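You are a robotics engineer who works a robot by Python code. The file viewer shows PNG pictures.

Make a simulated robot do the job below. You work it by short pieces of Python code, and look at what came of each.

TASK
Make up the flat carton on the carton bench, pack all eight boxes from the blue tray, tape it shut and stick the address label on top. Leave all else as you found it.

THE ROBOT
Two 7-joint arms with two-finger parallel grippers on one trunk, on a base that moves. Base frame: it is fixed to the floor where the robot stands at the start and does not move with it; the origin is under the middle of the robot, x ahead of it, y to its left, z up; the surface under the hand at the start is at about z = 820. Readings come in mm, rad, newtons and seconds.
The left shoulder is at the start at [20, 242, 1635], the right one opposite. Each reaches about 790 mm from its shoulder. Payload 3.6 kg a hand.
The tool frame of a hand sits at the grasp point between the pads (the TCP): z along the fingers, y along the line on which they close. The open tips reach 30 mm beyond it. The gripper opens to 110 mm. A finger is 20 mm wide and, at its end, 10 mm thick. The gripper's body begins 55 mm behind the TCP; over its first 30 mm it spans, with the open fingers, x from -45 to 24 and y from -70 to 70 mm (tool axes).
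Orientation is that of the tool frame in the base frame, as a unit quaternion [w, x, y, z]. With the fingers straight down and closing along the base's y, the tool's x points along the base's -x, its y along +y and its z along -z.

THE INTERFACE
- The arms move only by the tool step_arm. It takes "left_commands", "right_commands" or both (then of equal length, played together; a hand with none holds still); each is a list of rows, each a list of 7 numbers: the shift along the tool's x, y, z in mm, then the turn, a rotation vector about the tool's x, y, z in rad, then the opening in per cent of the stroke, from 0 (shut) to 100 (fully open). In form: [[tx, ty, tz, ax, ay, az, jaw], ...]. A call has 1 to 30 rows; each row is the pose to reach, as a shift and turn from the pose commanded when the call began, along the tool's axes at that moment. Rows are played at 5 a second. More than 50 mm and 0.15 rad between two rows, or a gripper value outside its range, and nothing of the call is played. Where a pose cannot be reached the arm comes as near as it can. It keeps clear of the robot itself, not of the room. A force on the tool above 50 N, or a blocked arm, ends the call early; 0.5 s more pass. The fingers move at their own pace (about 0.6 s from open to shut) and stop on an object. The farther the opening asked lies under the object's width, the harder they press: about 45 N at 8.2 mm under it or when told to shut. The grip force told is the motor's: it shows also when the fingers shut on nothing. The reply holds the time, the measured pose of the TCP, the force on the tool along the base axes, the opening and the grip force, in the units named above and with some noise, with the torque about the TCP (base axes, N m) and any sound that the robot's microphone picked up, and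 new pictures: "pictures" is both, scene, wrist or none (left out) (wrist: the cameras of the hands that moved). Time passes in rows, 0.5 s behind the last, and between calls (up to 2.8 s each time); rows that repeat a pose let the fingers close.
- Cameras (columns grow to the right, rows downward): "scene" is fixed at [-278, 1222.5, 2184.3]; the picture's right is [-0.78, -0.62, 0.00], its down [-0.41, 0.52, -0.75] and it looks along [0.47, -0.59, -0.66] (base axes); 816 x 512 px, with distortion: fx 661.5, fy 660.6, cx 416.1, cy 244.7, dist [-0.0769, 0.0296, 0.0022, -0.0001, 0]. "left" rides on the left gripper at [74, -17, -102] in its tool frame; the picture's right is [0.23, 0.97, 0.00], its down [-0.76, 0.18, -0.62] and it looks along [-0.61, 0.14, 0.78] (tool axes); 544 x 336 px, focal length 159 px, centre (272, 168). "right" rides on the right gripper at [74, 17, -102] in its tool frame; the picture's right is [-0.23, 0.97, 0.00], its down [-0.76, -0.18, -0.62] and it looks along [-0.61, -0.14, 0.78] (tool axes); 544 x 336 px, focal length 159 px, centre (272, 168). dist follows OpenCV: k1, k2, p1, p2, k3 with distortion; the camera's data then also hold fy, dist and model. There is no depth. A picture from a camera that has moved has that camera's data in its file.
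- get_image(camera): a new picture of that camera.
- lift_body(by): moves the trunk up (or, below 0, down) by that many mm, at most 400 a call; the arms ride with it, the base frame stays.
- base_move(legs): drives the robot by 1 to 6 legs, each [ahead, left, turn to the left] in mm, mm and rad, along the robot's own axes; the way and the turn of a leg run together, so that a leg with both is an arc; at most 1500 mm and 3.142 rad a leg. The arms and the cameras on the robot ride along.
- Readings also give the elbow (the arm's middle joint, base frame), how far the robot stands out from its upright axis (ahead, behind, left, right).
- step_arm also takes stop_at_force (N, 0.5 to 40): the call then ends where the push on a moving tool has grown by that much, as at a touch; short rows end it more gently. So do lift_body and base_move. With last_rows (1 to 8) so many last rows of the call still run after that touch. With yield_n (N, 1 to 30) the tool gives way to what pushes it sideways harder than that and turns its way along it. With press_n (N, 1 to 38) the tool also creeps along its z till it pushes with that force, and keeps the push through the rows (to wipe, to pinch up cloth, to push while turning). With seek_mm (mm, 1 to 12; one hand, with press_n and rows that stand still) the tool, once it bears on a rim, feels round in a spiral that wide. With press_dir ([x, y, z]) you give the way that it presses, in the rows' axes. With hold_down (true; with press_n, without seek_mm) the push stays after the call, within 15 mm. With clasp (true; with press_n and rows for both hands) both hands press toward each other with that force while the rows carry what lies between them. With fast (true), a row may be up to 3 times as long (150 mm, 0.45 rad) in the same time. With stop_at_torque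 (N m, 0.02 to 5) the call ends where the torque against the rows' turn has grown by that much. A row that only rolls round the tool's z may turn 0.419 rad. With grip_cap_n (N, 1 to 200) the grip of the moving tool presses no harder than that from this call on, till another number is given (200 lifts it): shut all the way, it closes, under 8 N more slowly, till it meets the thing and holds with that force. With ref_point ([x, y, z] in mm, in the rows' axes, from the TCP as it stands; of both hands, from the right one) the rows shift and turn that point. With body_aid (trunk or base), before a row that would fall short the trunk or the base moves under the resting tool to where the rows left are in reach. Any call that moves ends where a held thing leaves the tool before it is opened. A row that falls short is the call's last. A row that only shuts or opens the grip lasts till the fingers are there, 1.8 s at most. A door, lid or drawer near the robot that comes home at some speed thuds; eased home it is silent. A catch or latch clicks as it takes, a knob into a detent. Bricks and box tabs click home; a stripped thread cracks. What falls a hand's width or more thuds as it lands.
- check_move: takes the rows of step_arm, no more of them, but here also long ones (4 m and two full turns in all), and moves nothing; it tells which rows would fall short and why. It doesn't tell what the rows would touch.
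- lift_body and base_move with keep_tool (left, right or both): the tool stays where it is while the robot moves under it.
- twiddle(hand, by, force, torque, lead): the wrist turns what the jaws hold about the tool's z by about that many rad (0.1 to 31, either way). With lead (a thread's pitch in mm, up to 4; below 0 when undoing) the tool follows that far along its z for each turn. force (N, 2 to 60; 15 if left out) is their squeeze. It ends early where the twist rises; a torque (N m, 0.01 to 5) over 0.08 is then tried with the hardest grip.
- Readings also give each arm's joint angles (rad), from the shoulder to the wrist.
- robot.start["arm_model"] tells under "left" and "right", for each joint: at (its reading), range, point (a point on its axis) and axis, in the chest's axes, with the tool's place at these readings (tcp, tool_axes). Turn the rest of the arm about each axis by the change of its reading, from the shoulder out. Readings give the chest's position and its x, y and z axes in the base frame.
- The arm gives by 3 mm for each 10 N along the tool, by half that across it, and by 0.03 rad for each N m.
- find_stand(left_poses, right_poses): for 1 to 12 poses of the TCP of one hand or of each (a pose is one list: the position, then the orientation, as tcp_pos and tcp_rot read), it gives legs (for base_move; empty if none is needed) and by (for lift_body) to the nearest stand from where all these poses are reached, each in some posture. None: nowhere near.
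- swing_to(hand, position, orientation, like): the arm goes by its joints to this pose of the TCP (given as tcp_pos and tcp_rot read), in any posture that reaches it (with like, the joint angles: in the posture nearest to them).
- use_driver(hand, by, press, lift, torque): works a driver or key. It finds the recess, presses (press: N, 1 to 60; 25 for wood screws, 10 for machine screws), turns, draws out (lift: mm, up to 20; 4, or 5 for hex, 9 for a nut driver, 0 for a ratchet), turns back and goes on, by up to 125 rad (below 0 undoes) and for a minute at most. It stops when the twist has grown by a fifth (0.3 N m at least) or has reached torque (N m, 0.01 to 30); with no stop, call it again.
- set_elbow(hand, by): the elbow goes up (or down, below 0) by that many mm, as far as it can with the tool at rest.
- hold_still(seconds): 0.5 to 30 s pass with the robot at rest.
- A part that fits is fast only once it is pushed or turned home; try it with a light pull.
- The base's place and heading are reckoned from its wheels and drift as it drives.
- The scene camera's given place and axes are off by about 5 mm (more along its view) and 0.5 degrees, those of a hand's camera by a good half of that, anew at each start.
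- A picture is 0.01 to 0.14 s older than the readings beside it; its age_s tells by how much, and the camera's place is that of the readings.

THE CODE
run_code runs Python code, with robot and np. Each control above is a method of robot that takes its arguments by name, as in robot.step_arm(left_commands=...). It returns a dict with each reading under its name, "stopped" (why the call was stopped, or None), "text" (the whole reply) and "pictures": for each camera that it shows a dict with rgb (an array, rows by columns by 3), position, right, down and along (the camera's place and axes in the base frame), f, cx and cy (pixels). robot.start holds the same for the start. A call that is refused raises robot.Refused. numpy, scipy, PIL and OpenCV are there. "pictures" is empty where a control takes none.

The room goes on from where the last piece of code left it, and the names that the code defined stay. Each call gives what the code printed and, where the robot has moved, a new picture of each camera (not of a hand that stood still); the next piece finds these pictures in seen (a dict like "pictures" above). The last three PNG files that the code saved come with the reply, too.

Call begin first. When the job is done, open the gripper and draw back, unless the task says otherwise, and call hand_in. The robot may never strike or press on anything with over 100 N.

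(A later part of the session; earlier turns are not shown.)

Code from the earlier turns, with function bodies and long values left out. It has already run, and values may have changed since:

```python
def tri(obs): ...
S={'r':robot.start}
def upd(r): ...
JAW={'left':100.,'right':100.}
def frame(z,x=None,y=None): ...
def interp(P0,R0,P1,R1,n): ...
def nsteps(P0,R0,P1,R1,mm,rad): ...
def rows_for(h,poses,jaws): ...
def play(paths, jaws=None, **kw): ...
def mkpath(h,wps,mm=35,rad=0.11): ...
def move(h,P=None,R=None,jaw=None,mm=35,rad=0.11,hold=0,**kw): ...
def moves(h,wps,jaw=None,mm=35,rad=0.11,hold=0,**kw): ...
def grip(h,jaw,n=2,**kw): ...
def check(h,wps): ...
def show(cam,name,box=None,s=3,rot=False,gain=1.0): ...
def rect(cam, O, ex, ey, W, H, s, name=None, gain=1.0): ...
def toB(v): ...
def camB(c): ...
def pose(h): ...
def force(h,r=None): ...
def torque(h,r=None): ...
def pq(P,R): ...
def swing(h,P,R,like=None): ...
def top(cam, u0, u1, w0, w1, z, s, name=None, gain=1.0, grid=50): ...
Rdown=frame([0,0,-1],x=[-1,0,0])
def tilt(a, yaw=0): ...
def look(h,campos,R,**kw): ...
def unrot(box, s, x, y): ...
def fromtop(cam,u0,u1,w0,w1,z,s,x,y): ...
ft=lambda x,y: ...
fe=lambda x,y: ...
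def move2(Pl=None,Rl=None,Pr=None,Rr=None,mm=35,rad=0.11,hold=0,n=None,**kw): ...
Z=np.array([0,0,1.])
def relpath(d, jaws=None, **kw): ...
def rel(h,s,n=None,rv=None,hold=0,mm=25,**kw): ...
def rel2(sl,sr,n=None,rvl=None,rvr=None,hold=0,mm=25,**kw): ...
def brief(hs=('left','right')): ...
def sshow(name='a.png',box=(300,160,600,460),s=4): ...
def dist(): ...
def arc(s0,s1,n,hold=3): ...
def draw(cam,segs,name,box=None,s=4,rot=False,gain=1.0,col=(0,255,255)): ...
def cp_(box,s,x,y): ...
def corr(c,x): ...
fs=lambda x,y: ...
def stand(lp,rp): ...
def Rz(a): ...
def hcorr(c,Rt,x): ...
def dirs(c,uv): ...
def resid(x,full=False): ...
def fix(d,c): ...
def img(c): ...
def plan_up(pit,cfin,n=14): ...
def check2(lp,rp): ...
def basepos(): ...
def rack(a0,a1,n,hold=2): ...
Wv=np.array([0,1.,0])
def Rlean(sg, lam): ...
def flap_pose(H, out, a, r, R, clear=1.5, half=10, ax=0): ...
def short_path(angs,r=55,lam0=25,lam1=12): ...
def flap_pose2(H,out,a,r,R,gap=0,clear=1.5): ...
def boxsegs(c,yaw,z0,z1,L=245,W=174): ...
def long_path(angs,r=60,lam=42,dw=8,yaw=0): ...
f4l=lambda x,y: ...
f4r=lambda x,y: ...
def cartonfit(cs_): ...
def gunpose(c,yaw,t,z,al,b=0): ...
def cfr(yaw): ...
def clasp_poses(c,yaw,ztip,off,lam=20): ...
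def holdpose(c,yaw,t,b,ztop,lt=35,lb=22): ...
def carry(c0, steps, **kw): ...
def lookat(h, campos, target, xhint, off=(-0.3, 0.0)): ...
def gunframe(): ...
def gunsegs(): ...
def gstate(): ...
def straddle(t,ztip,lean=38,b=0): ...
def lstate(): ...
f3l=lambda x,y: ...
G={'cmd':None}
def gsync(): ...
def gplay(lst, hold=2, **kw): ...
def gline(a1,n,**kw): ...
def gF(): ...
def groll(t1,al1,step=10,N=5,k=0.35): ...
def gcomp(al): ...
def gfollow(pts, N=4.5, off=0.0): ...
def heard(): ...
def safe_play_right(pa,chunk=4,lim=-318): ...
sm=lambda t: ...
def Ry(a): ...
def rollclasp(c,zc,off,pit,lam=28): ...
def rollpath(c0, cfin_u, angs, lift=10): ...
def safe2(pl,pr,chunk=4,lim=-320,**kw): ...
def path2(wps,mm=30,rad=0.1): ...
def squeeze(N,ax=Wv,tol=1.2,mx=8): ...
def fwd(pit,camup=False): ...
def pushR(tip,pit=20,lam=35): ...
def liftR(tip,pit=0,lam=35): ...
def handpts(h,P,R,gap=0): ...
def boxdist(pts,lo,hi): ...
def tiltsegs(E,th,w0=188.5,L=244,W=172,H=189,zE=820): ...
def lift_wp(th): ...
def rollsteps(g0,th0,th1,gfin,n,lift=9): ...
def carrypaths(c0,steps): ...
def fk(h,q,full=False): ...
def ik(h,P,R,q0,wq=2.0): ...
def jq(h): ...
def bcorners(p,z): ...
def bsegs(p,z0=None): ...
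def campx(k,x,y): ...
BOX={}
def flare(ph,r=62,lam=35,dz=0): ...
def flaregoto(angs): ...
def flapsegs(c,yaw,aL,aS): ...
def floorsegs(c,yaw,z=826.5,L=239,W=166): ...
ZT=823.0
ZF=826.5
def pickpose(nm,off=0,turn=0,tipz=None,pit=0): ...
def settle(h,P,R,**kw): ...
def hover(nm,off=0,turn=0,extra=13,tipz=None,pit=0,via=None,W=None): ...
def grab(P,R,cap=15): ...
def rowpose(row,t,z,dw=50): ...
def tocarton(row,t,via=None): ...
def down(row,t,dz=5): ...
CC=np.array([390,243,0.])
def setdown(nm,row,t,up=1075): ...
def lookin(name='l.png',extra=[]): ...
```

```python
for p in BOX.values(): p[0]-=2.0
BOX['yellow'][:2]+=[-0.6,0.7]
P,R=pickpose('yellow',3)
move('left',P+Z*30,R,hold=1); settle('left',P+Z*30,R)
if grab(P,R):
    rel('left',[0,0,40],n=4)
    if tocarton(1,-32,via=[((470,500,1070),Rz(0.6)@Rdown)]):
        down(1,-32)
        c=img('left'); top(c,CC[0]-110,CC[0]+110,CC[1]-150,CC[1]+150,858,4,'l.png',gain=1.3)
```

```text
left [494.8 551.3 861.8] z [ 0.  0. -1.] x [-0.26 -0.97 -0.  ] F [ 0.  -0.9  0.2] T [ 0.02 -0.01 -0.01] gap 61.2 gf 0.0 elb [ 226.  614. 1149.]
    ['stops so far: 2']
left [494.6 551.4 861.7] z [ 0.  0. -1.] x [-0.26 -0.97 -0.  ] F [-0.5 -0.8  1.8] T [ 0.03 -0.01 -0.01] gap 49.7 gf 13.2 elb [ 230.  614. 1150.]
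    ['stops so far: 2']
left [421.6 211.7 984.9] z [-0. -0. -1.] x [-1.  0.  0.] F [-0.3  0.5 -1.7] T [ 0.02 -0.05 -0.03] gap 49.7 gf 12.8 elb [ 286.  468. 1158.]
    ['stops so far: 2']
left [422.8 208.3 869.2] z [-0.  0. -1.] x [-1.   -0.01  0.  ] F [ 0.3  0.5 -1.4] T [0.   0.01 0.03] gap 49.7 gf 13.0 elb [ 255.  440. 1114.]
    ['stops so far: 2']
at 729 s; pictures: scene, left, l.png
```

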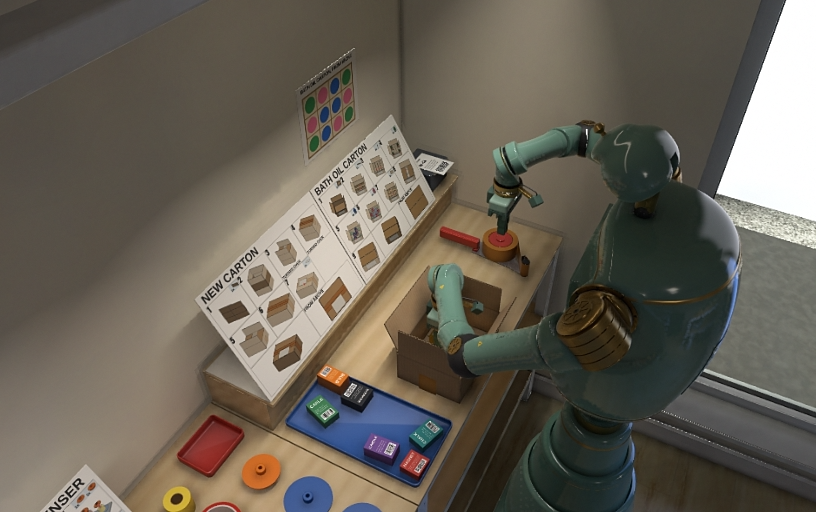

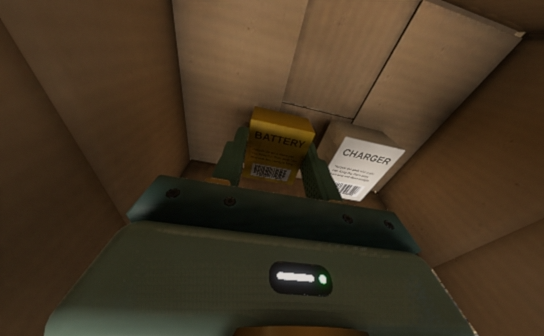

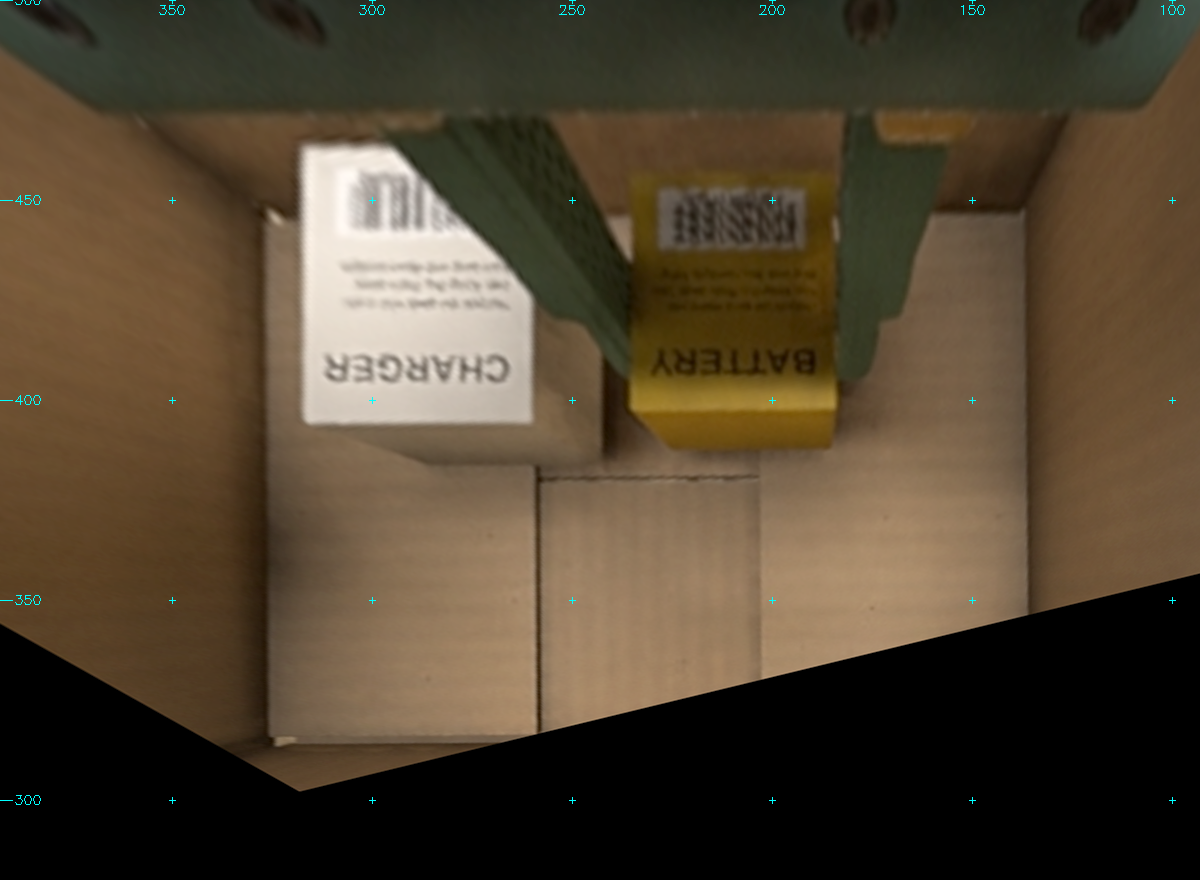

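```python
CC=np.array([389,242.5,0.])
def shove(row,t,dz=5):
    z=G['zpick']+ZF-ZT+dz
    P,R=rowpose(row,t,z); P0=pose('left')[0]
    move('left',P-np.sign(P[1]-P0[1])*Wv*4,R,mm=5,hold=1)
    move('left',P,R,mm=2,hold=2); brief('left')
shove(1,26.5)
c=img('left'); top(c,CC[0]-110,CC[0]+110,CC[1]-150,CC[1]+150,858,4,'l0.png',gain=1.3)
setdown('yellow',1,-41)
c=lookin()
```

```text
left [424.3 270.2 871. ] z [ 0.   -0.01 -1.  ] x [-1. -0. -0.] F [ 0.3 -0.5 -1.2] T [-0.04 -0.    0.01] gap 49.7 gf 12.5 elb [ 249.  497. 1110.]
    ['stops so far: 2']
STOPPED: stopped in row 7 (left hand): the force on the tool changed by as much as was asked; the commanded pose now lies on the row's line, as far along as the tool got
left [421.7 202.6 864.4] z [-0.  0. -1.] x [-1.  0.  0.] F [-0.1 -1.2 -1.6] T [-0.09 -0.01  0.  ] gap 49.7 gf 12.8 elb [ 254.  432. 1115.]
    ['stops so far: 2']
left [ 421.7  206.6 1074.1] z [-0.  0. -1.] x [-1.  0.  0.] F [-0.2 -0.1  0.2] T [-0.03 -0.    0.01] gap 56.5 gf 0.0 elb [ 316.  472. 1208.]
    ['stops so far: 2']
at 743 s; pictures: scene, left, l0.png, l.png
```

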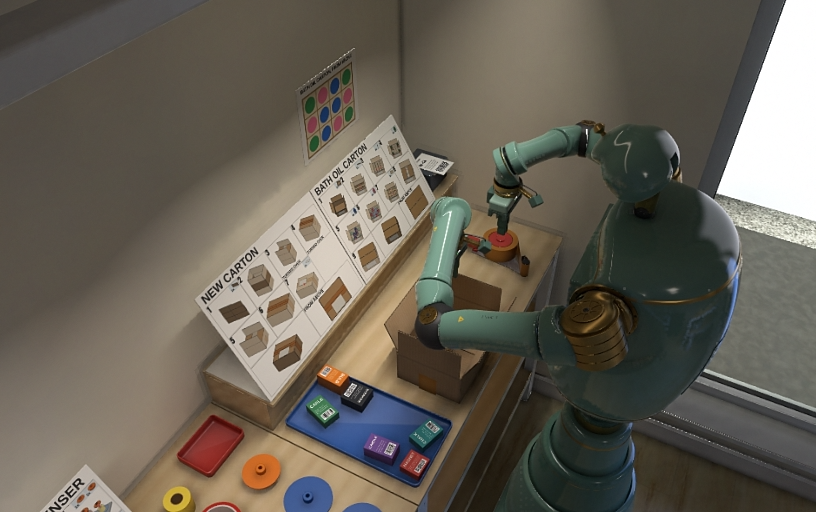

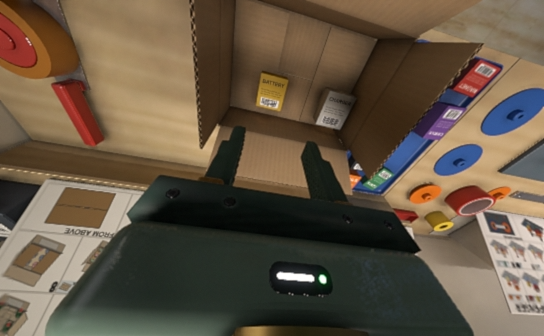

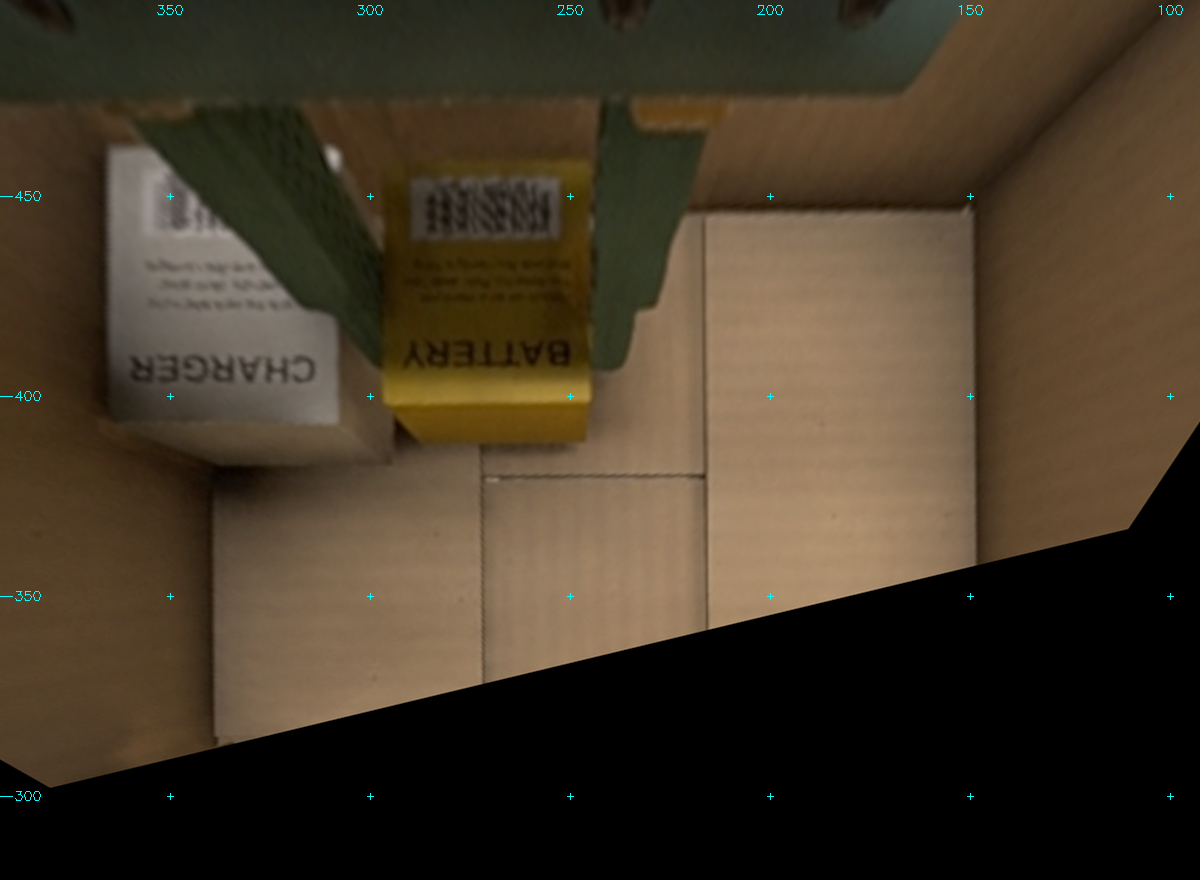

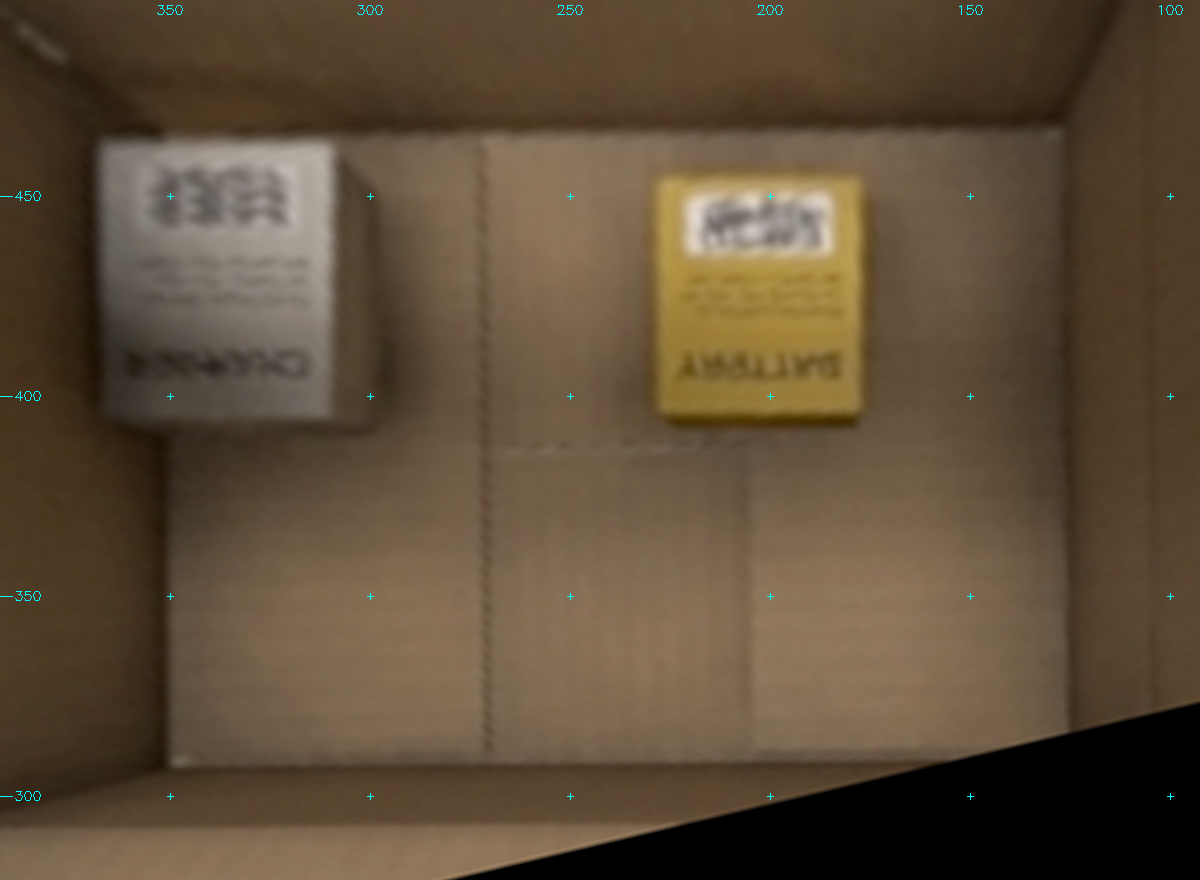

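```python
tgt=hover('purple',off=8,extra=13,tipz=834,via=[((420,480,1075),Rdown)])
if tgt and grab(*tgt):
    rel('left',[0,0,40],n=4)
    if tocarton(1,23):
        down(1,23)
        c=img('left'); top(c,CC[0]-110,CC[0]+110,CC[1]-150,CC[1]+150,858,4,'l.png',gain=1.3)
```

```text
left [384.1 571.3 899.7] z [ 0.  0. -1.] x [-1.  -0.1 -0. ] F [0.1 0.1 0.7] T [0.01 0.03 0.01] gap 54.2 gf 0.0 elb [ 128.  688. 1146.]
    ['stops so far: 2']
left [391.1 568.9 862.2] z [-0.01 -0.01 -1.  ] x [-1.   -0.1   0.01] F [ 0.3 -1.4 -0.6] T [ 0.04 -0.02 -0.01] gap 54.2 gf 0.1 elb [ 131.  671. 1127.]
    ['stops so far: 2']
left [390.8 569.1 862.6] z [-0.  0. -1.] x [-1.  -0.1  0. ] F [-0.4 -0.  -0.1] T [ 0.01 -0.01 -0.01] gap 41.7 gf 14.1 elb [ 129.  675. 1129.]
    ['stops so far: 2']
left [422.6 264.8 983.8] z [ 0.  0. -1.] x [-1. -0. -0.] F [ 0.5 -0.2 -0.9] T [-0.01  0.02  0.  ] gap 41.7 gf 13.8 elb [ 271.  511. 1141.]
    ['stops so far: 2']
left [420.5 265.7 870.6] z [ 0.  0. -1.] x [-1.  0. -0.] F [ 0.7 -0.2 -0.5] T [-0.02  0.    0.01] gap 41.7 gf 13.6 elb [ 237.  489. 1100.]
    ['stops so far: 2']
at 765 s; pictures: scene, left, h.png, l.png
```

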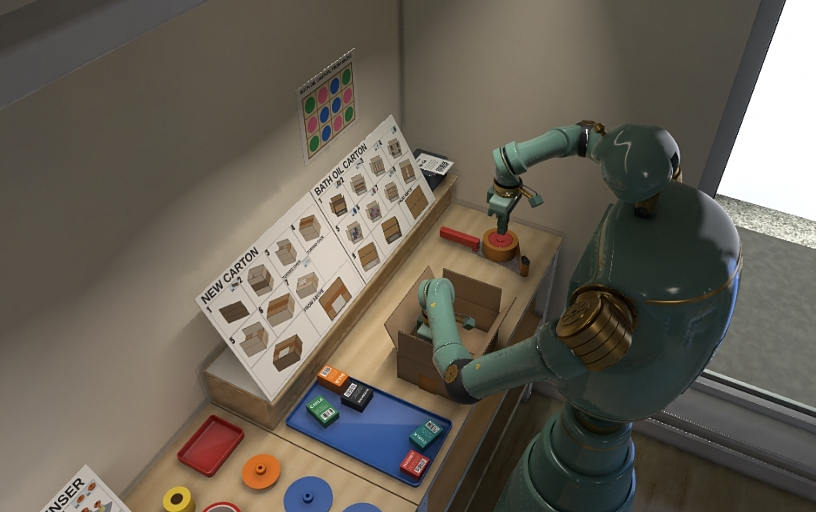

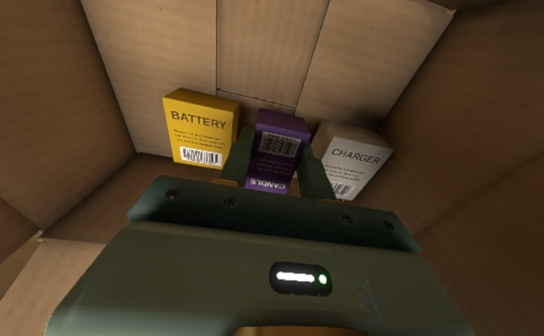

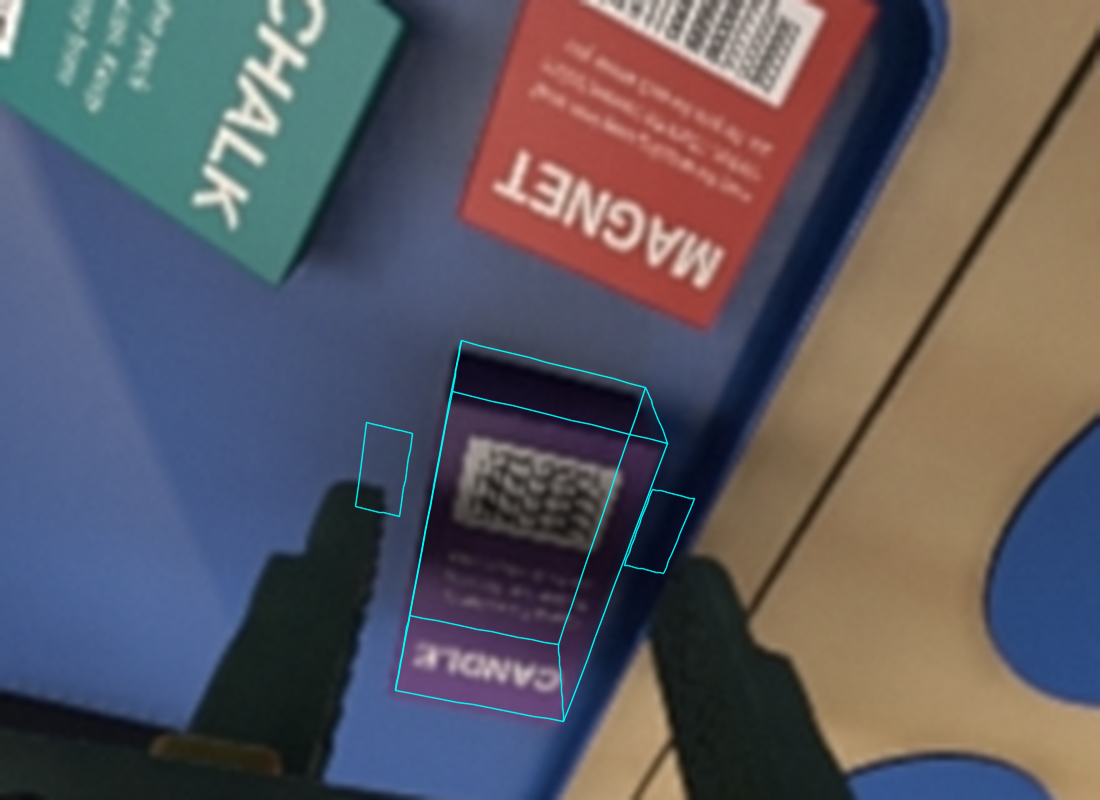

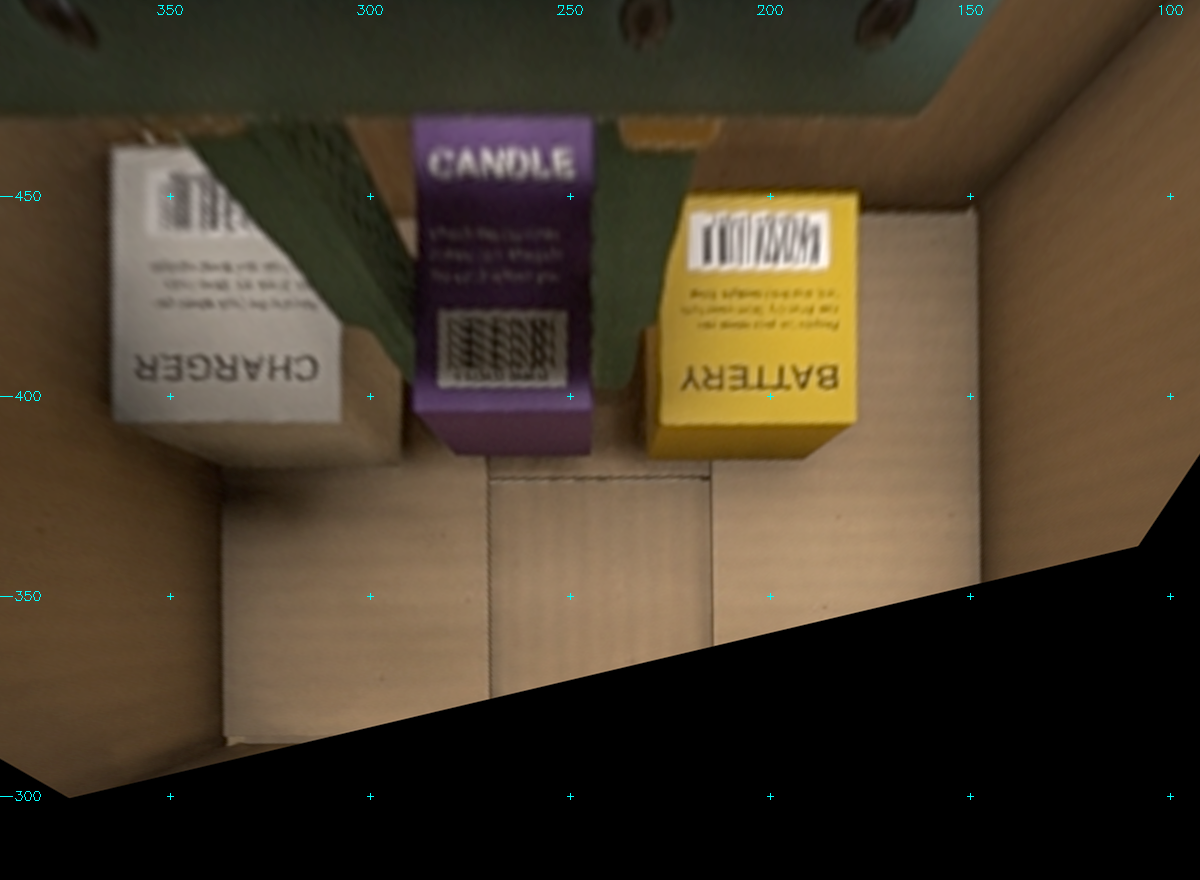

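```python
shove(1,-36.5)
c=img('left'); top(c,CC[0]-110,CC[0]+110,CC[1]-150,CC[1]+150,854,4,'l0.png',gain=1.3)
setdown('purple',1,28.5)
c=lookin()
P,R=pickpose('green',8); print(check('left',[((450,480,1075),Rdown),(P+Z*80,R),(P,R)]))
```

```text
left [421.1 204.3 871.1] z [ 0. -0. -1.] x [-1.  0. -0.] F [-0.1  1.7  0.6] T [-0.04  0.01  0.02] gap 41.7 gf 13.9 elb [ 245.  430. 1104.]
    ['stops so far: 2']
STOPPED: stopped in row 6 (left hand): the force on the tool changed by as much as was asked; the commanded pose now lies on the row's line, as far along as the tool got
left [419.9 272.2 865.4] z [-0. -0. -1.] x [-1.  0.  0.] F [-0.1  1.2 -1.1] T [-0.   -0.01  0.02] gap 41.7 gf 13.6 elb [ 236.  489. 1096.]
    ['stops so far: 2']
left [ 419.9  271.8 1074.7] z [ 0. -0. -1.] x [-1. -0. -0.] F [-0.6 -0.7 -0.5] T [0.03 0.03 0.03] gap 50.1 gf 0.1 elb [ 301.  526. 1198.]
    ['stops so far: 2']
left hand would fall short: row 3 (row 3: the arm is stretched; short by 34.0 mm and 0.0 rad; the last pose is in reach with the trunk moved by -100.0 mm; with body_aid the robot looks for a place from which the rows are in reach)
at 779 s; pictures: scene, left, l0.png, l.png
```

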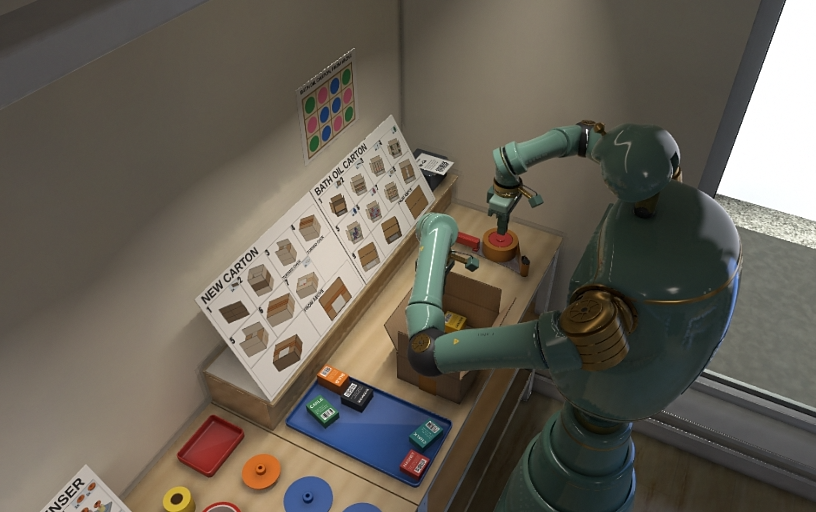

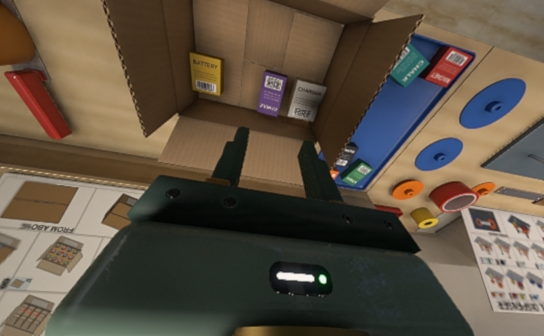

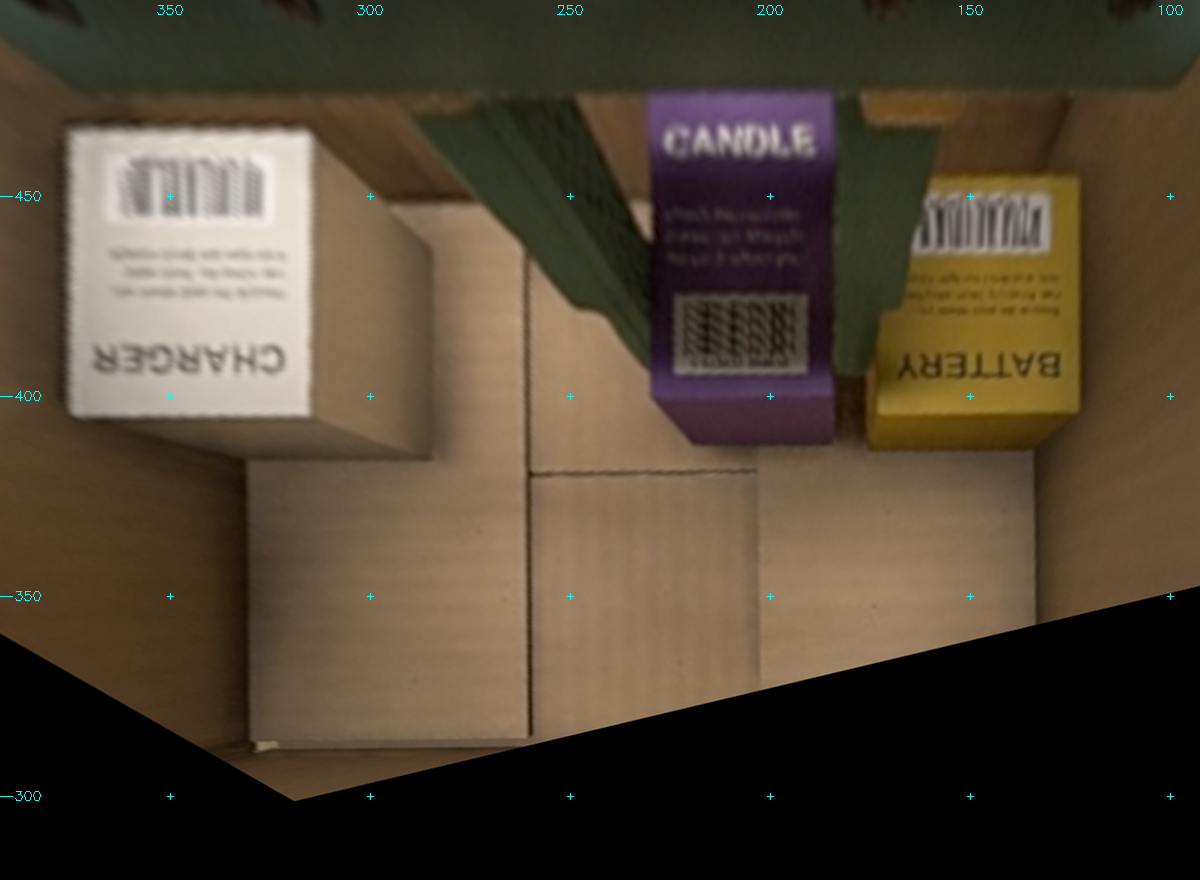

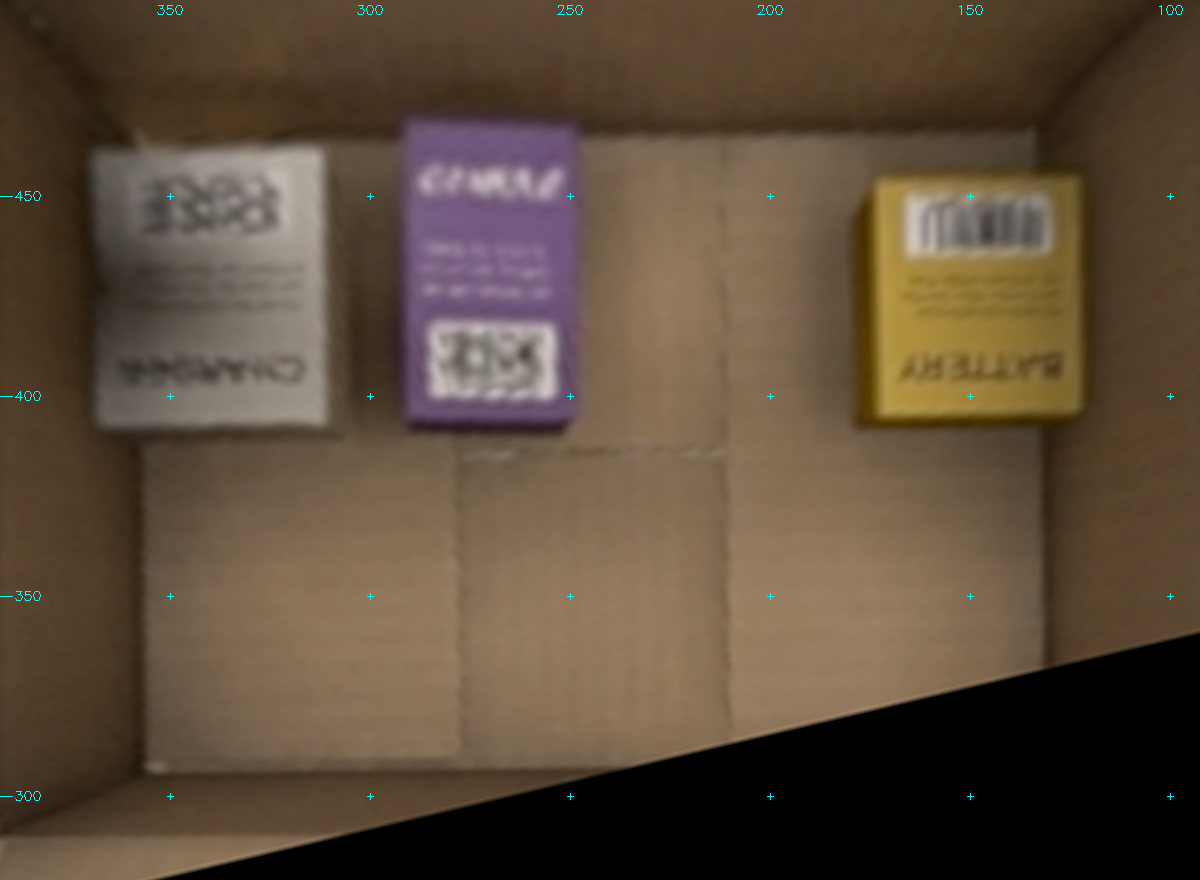

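```python
JAW['left']=(43.7+14)/1.1
move('left',(480,510,1085),Rdown)
r=upd(robot.lift_body(by=-110)); print(basepos()); brief()
tgt=hover('green',off=8,extra=14)
if tgt and grab(*tgt):
    rel('left',[-10,0,50],n=4); P,R=pose('left'); move('left',(480,520,950),Rdown)
    r=upd(robot.lift_body(by=110)); print(basepos()); brief()
```

```text
(array([-11. , 212.5]), 0.001, array([  31.,  213., 1221.]))
left [483.3 509.1 976. ] z [-0.01 -0.   -1.  ] x [-1.   -0.    0.01] F [-0.3  0.2  0.9] T [-0.01  0.   -0.03] gap 57.7 gf 0.2 elb [ 256.  681. 1153.]
right [ 360.1   19.9 1018.9] z [ 0. -0. -1.] x [-1.   -0.01 -0.  ] F [-0.8  0.1  1. ] T [ 0.    0.   -0.01] gap 2.9 gf 0.0 elb [ 267. -254. 1226.]
    ['stops so far: 2']
left [567.4 550.4 889.5] z [ 0.  0. -1.] x [-0.95  0.3  -0.  ] F [ 0.  -0.8  0.8] T [0.01 0.01 0.01] gap 57.7 gf 0.2 elb [ 286.  628. 1110.]
    ['stops so far: 2']
left [566.9 550.7 862. ] z [ 0. -0. -1.] x [-0.96  0.29 -0.  ] F [0.2 0.2 0.6] T [-0.   -0.01  0.  ] gap 57.7 gf 0.1 elb [ 290.  619. 1098.]
    ['stops so far: 2']
left [566.7 551.1 861.8] z [-0. -0. -1.] x [-0.96  0.29 -0.  ] F [ 1.3 -1.   0.8] T [ 0.03 -0.03 -0.01] gap 43.8 gf 12.4 elb [ 290.  619. 1098.]
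    ['stops so far: 2']
(array([-10.9, 212.5]), 0.001, array([   9.,  213., 1329.]))
left [ 480.3  519.6 1058.9] z [ 0.    0.01 -1.  ] x [-1. -0. -0.] F [ 0.9 -0.4  0. ] T [-0.02  0.01  0.03] gap 43.8 gf 12.3 elb [ 240.  680. 1264.]
right [ 359.    19.7 1127.1] z [-0. -0. -1.] x [-1. -0.  0.] F [ 0.2  0.4 -0.4] T [-0.02  0.04 -0.01] gap 2.9 gf 0.0 elb [ 253. -244. 1365.]
    ['stops so far: 2']
at 792 s; pictures: scene, left, h.png
```

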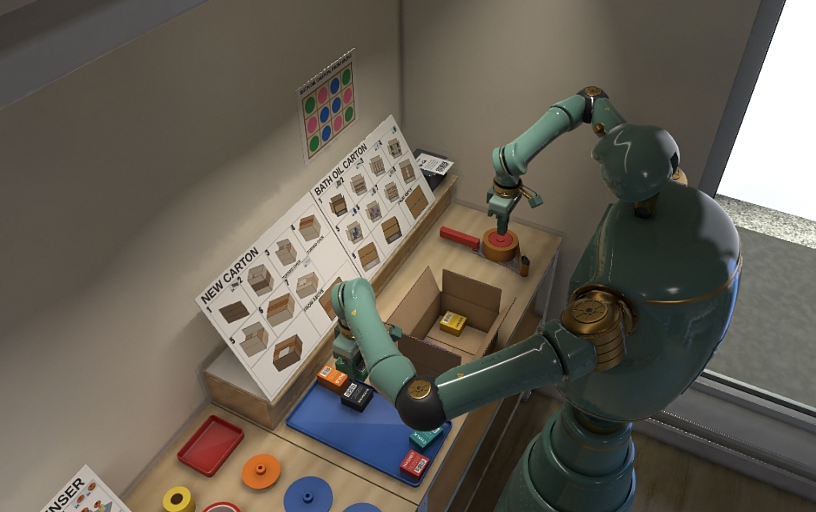

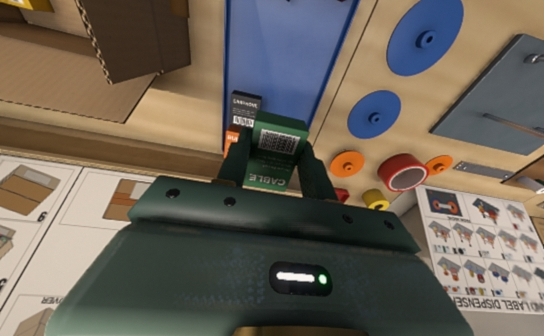

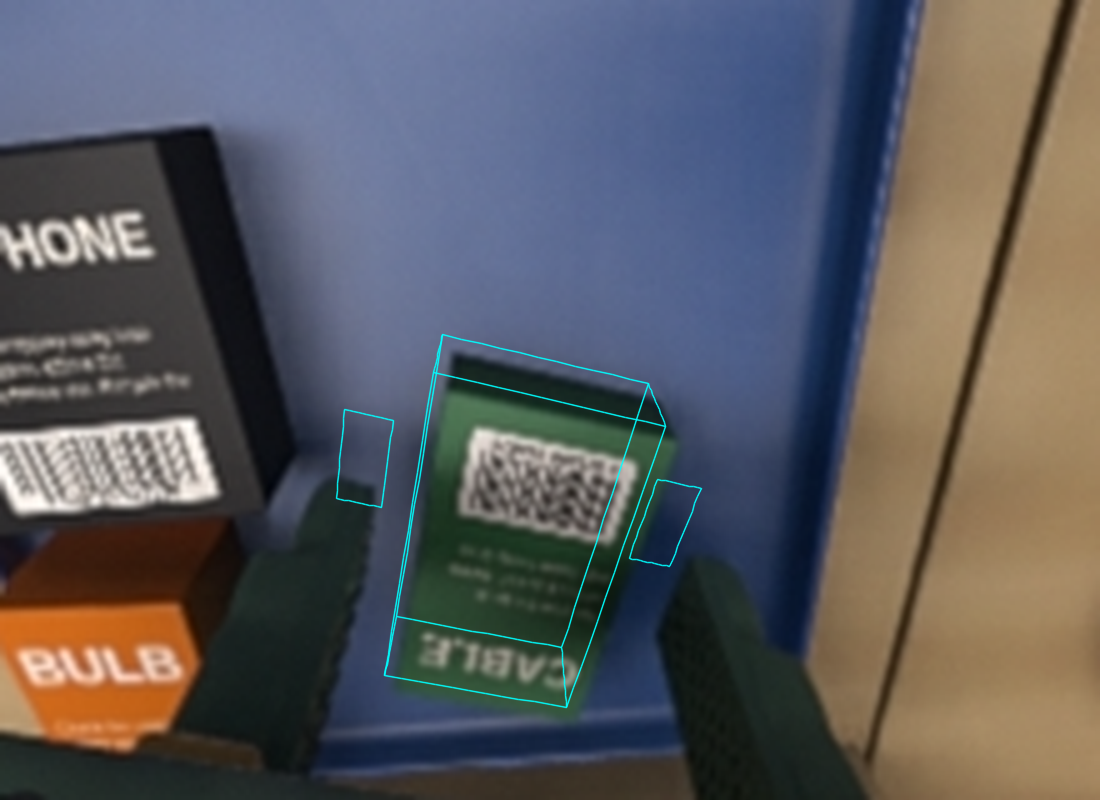

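```python
G['dw']=52
def rowpose(row,t,z):
    R=Rdown if row>0 else Rz(np.pi)@Rdown
    return np.array([CC[0]+row*(83-G['dw']),CC[1]+t,z]),R
def tocarton(row,t,via=None):
    P0,R0=pose('left'); P,R=rowpose(row,t,1070)
    wps=[((P0[0],P0[1],max(P0[2],1000)),R0)]+(via or [((min(P0[0],470),P0[1]-20,1070),R0)])+[(P,R)]
    tx=check('left',wps+[rowpose(row,t,868)])
    if 'every' not in tx: print(tx); return False
    moves('left',wps,hold=1)
    move('left',*rowpose(row,t,985),mm=20,hold=1); brief('left')
    return True
if tocarton(1,-31.5):
    if down(1,-31.5):
        c=img('left'); top(c,CC[0]-110,CC[0]+110,CC[1]-150,CC[1]+150,854,4,'l0.png',gain=1.3)
        setdown('green',1,-31.5); c=lookin()
```

```text
left [421.3 208.  982.3] z [-0.   -0.01 -1.  ] x [-1.    0.01  0.  ] F [-0.6 -0.1 -0.1] T [-0.01  0.01  0.02] gap 43.8 gf 12.0 elb [ 316.  478. 1214.]
    ['stops so far: 2']
left [420.7 212.2 872.3] z [-0.  0. -1.] x [-1.   -0.01  0.  ] F [-0.1 -0.3 -1. ] T [ 0.    0.   -0.01] gap 43.8 gf 12.3 elb [ 290.  451. 1156.]
    ['stops so far: 2']
STOPPED: stopped in row 6 (left hand): the force on the tool changed by as much as was asked; the commanded pose now lies on the row's line, as far along as the tool got
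left [420.5 208.8 863.6] z [-0. -0. -1.] x [-1.  0.  0.] F [-0.3 -0.  -0.2] T [-0.01  0.03  0.  ] gap 43.8 gf 11.8 elb [ 288.  450. 1150.]
    ['stops so far: 2']
left [ 416.3  209.4 1076.1] z [ 0.  0. -1.] x [-1.  0. -0.] F [-0.5 -0.4  0. ] T [-0.    0.03  0.01] gap 50.7 gf 0.1 elb [ 333.  488. 1271.]
    ['stops so far: 2']
at 809 s; pictures: scene, left, l0.png, l.png
```

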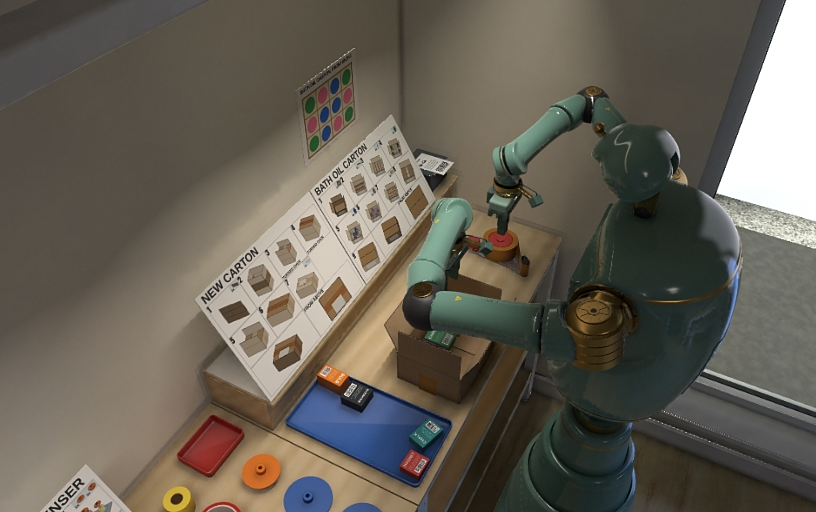

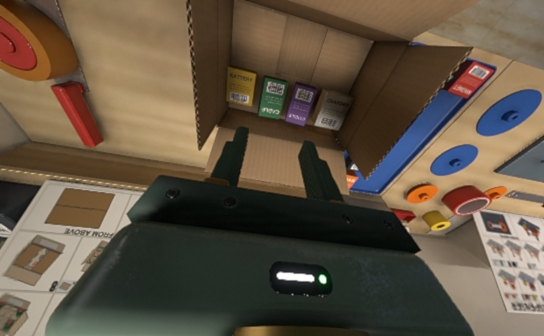

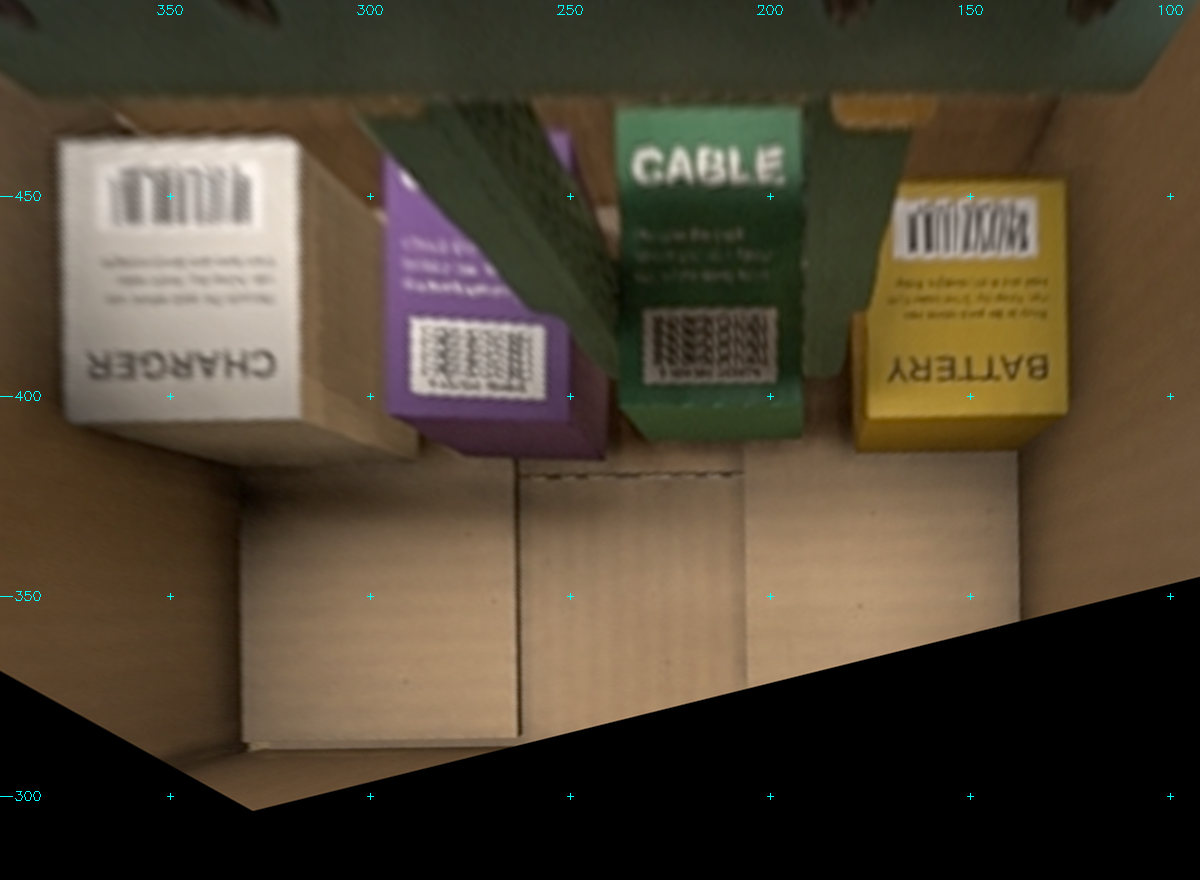

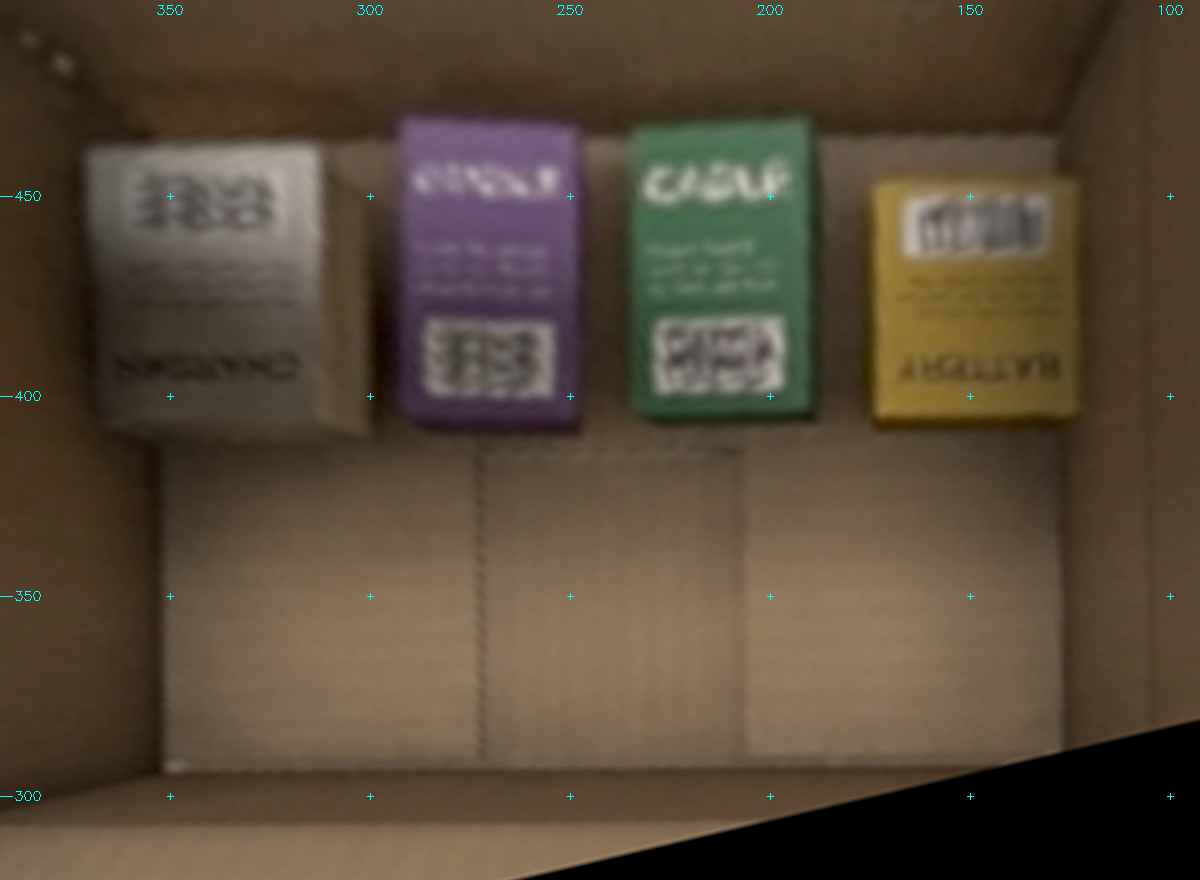

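```python
for nm in ('black','orange'): BOX[nm][0]+=2
G['dw']=51
tgt=hover('black',off=6,extra=15,via=[((480,470,1075),Rdown)])
VIA=lambda: [((450,500,1070),Rz(-1.0)@Rdown),((420,480,1070),Rz(-2.1)@Rdown),((390,440,1070),Rz(-3.1)@Rdown)]
if tgt and grab(*tgt):
    rel('left',[-5,0,45],n=4)
    if tocarton(-1,36,via=VIA()):
        print(jq('left'))
        c=img('left'); draw(c,flapsegs(CC,0,(-25,-29),(0,0))+floorsegs(CC,0),'l.png',box=(40,0,480,220),s=3,gain=1.4)
```

```text
left [520.9 472.7 891.3] z [ 0.    0.01 -1.  ] x [-1.   -0.02 -0.  ] F [ 0.1 -1.  -0.3] T [-0.   -0.01  0.02] gap 70.1 gf 0.0 elb [ 271.  583. 1179.]
    ['stops so far: 2']
STOPPED: stopped in row 8 (left hand): the force on the tool changed by as much as was asked; the commanded pose now lies on the row's line, as far along as the tool got
left [523.5 472.  864.6] z [ 0. -0. -1.] x [-1.   -0.02 -0.  ] F [0.7 0.7 0.4] T [-0.01  0.   -0.02] gap 70.1 gf 0.0 elb [ 271.  567. 1168.]
    ['stops so far: 2']
at 815 s; pictures: scene, left, h.png
```

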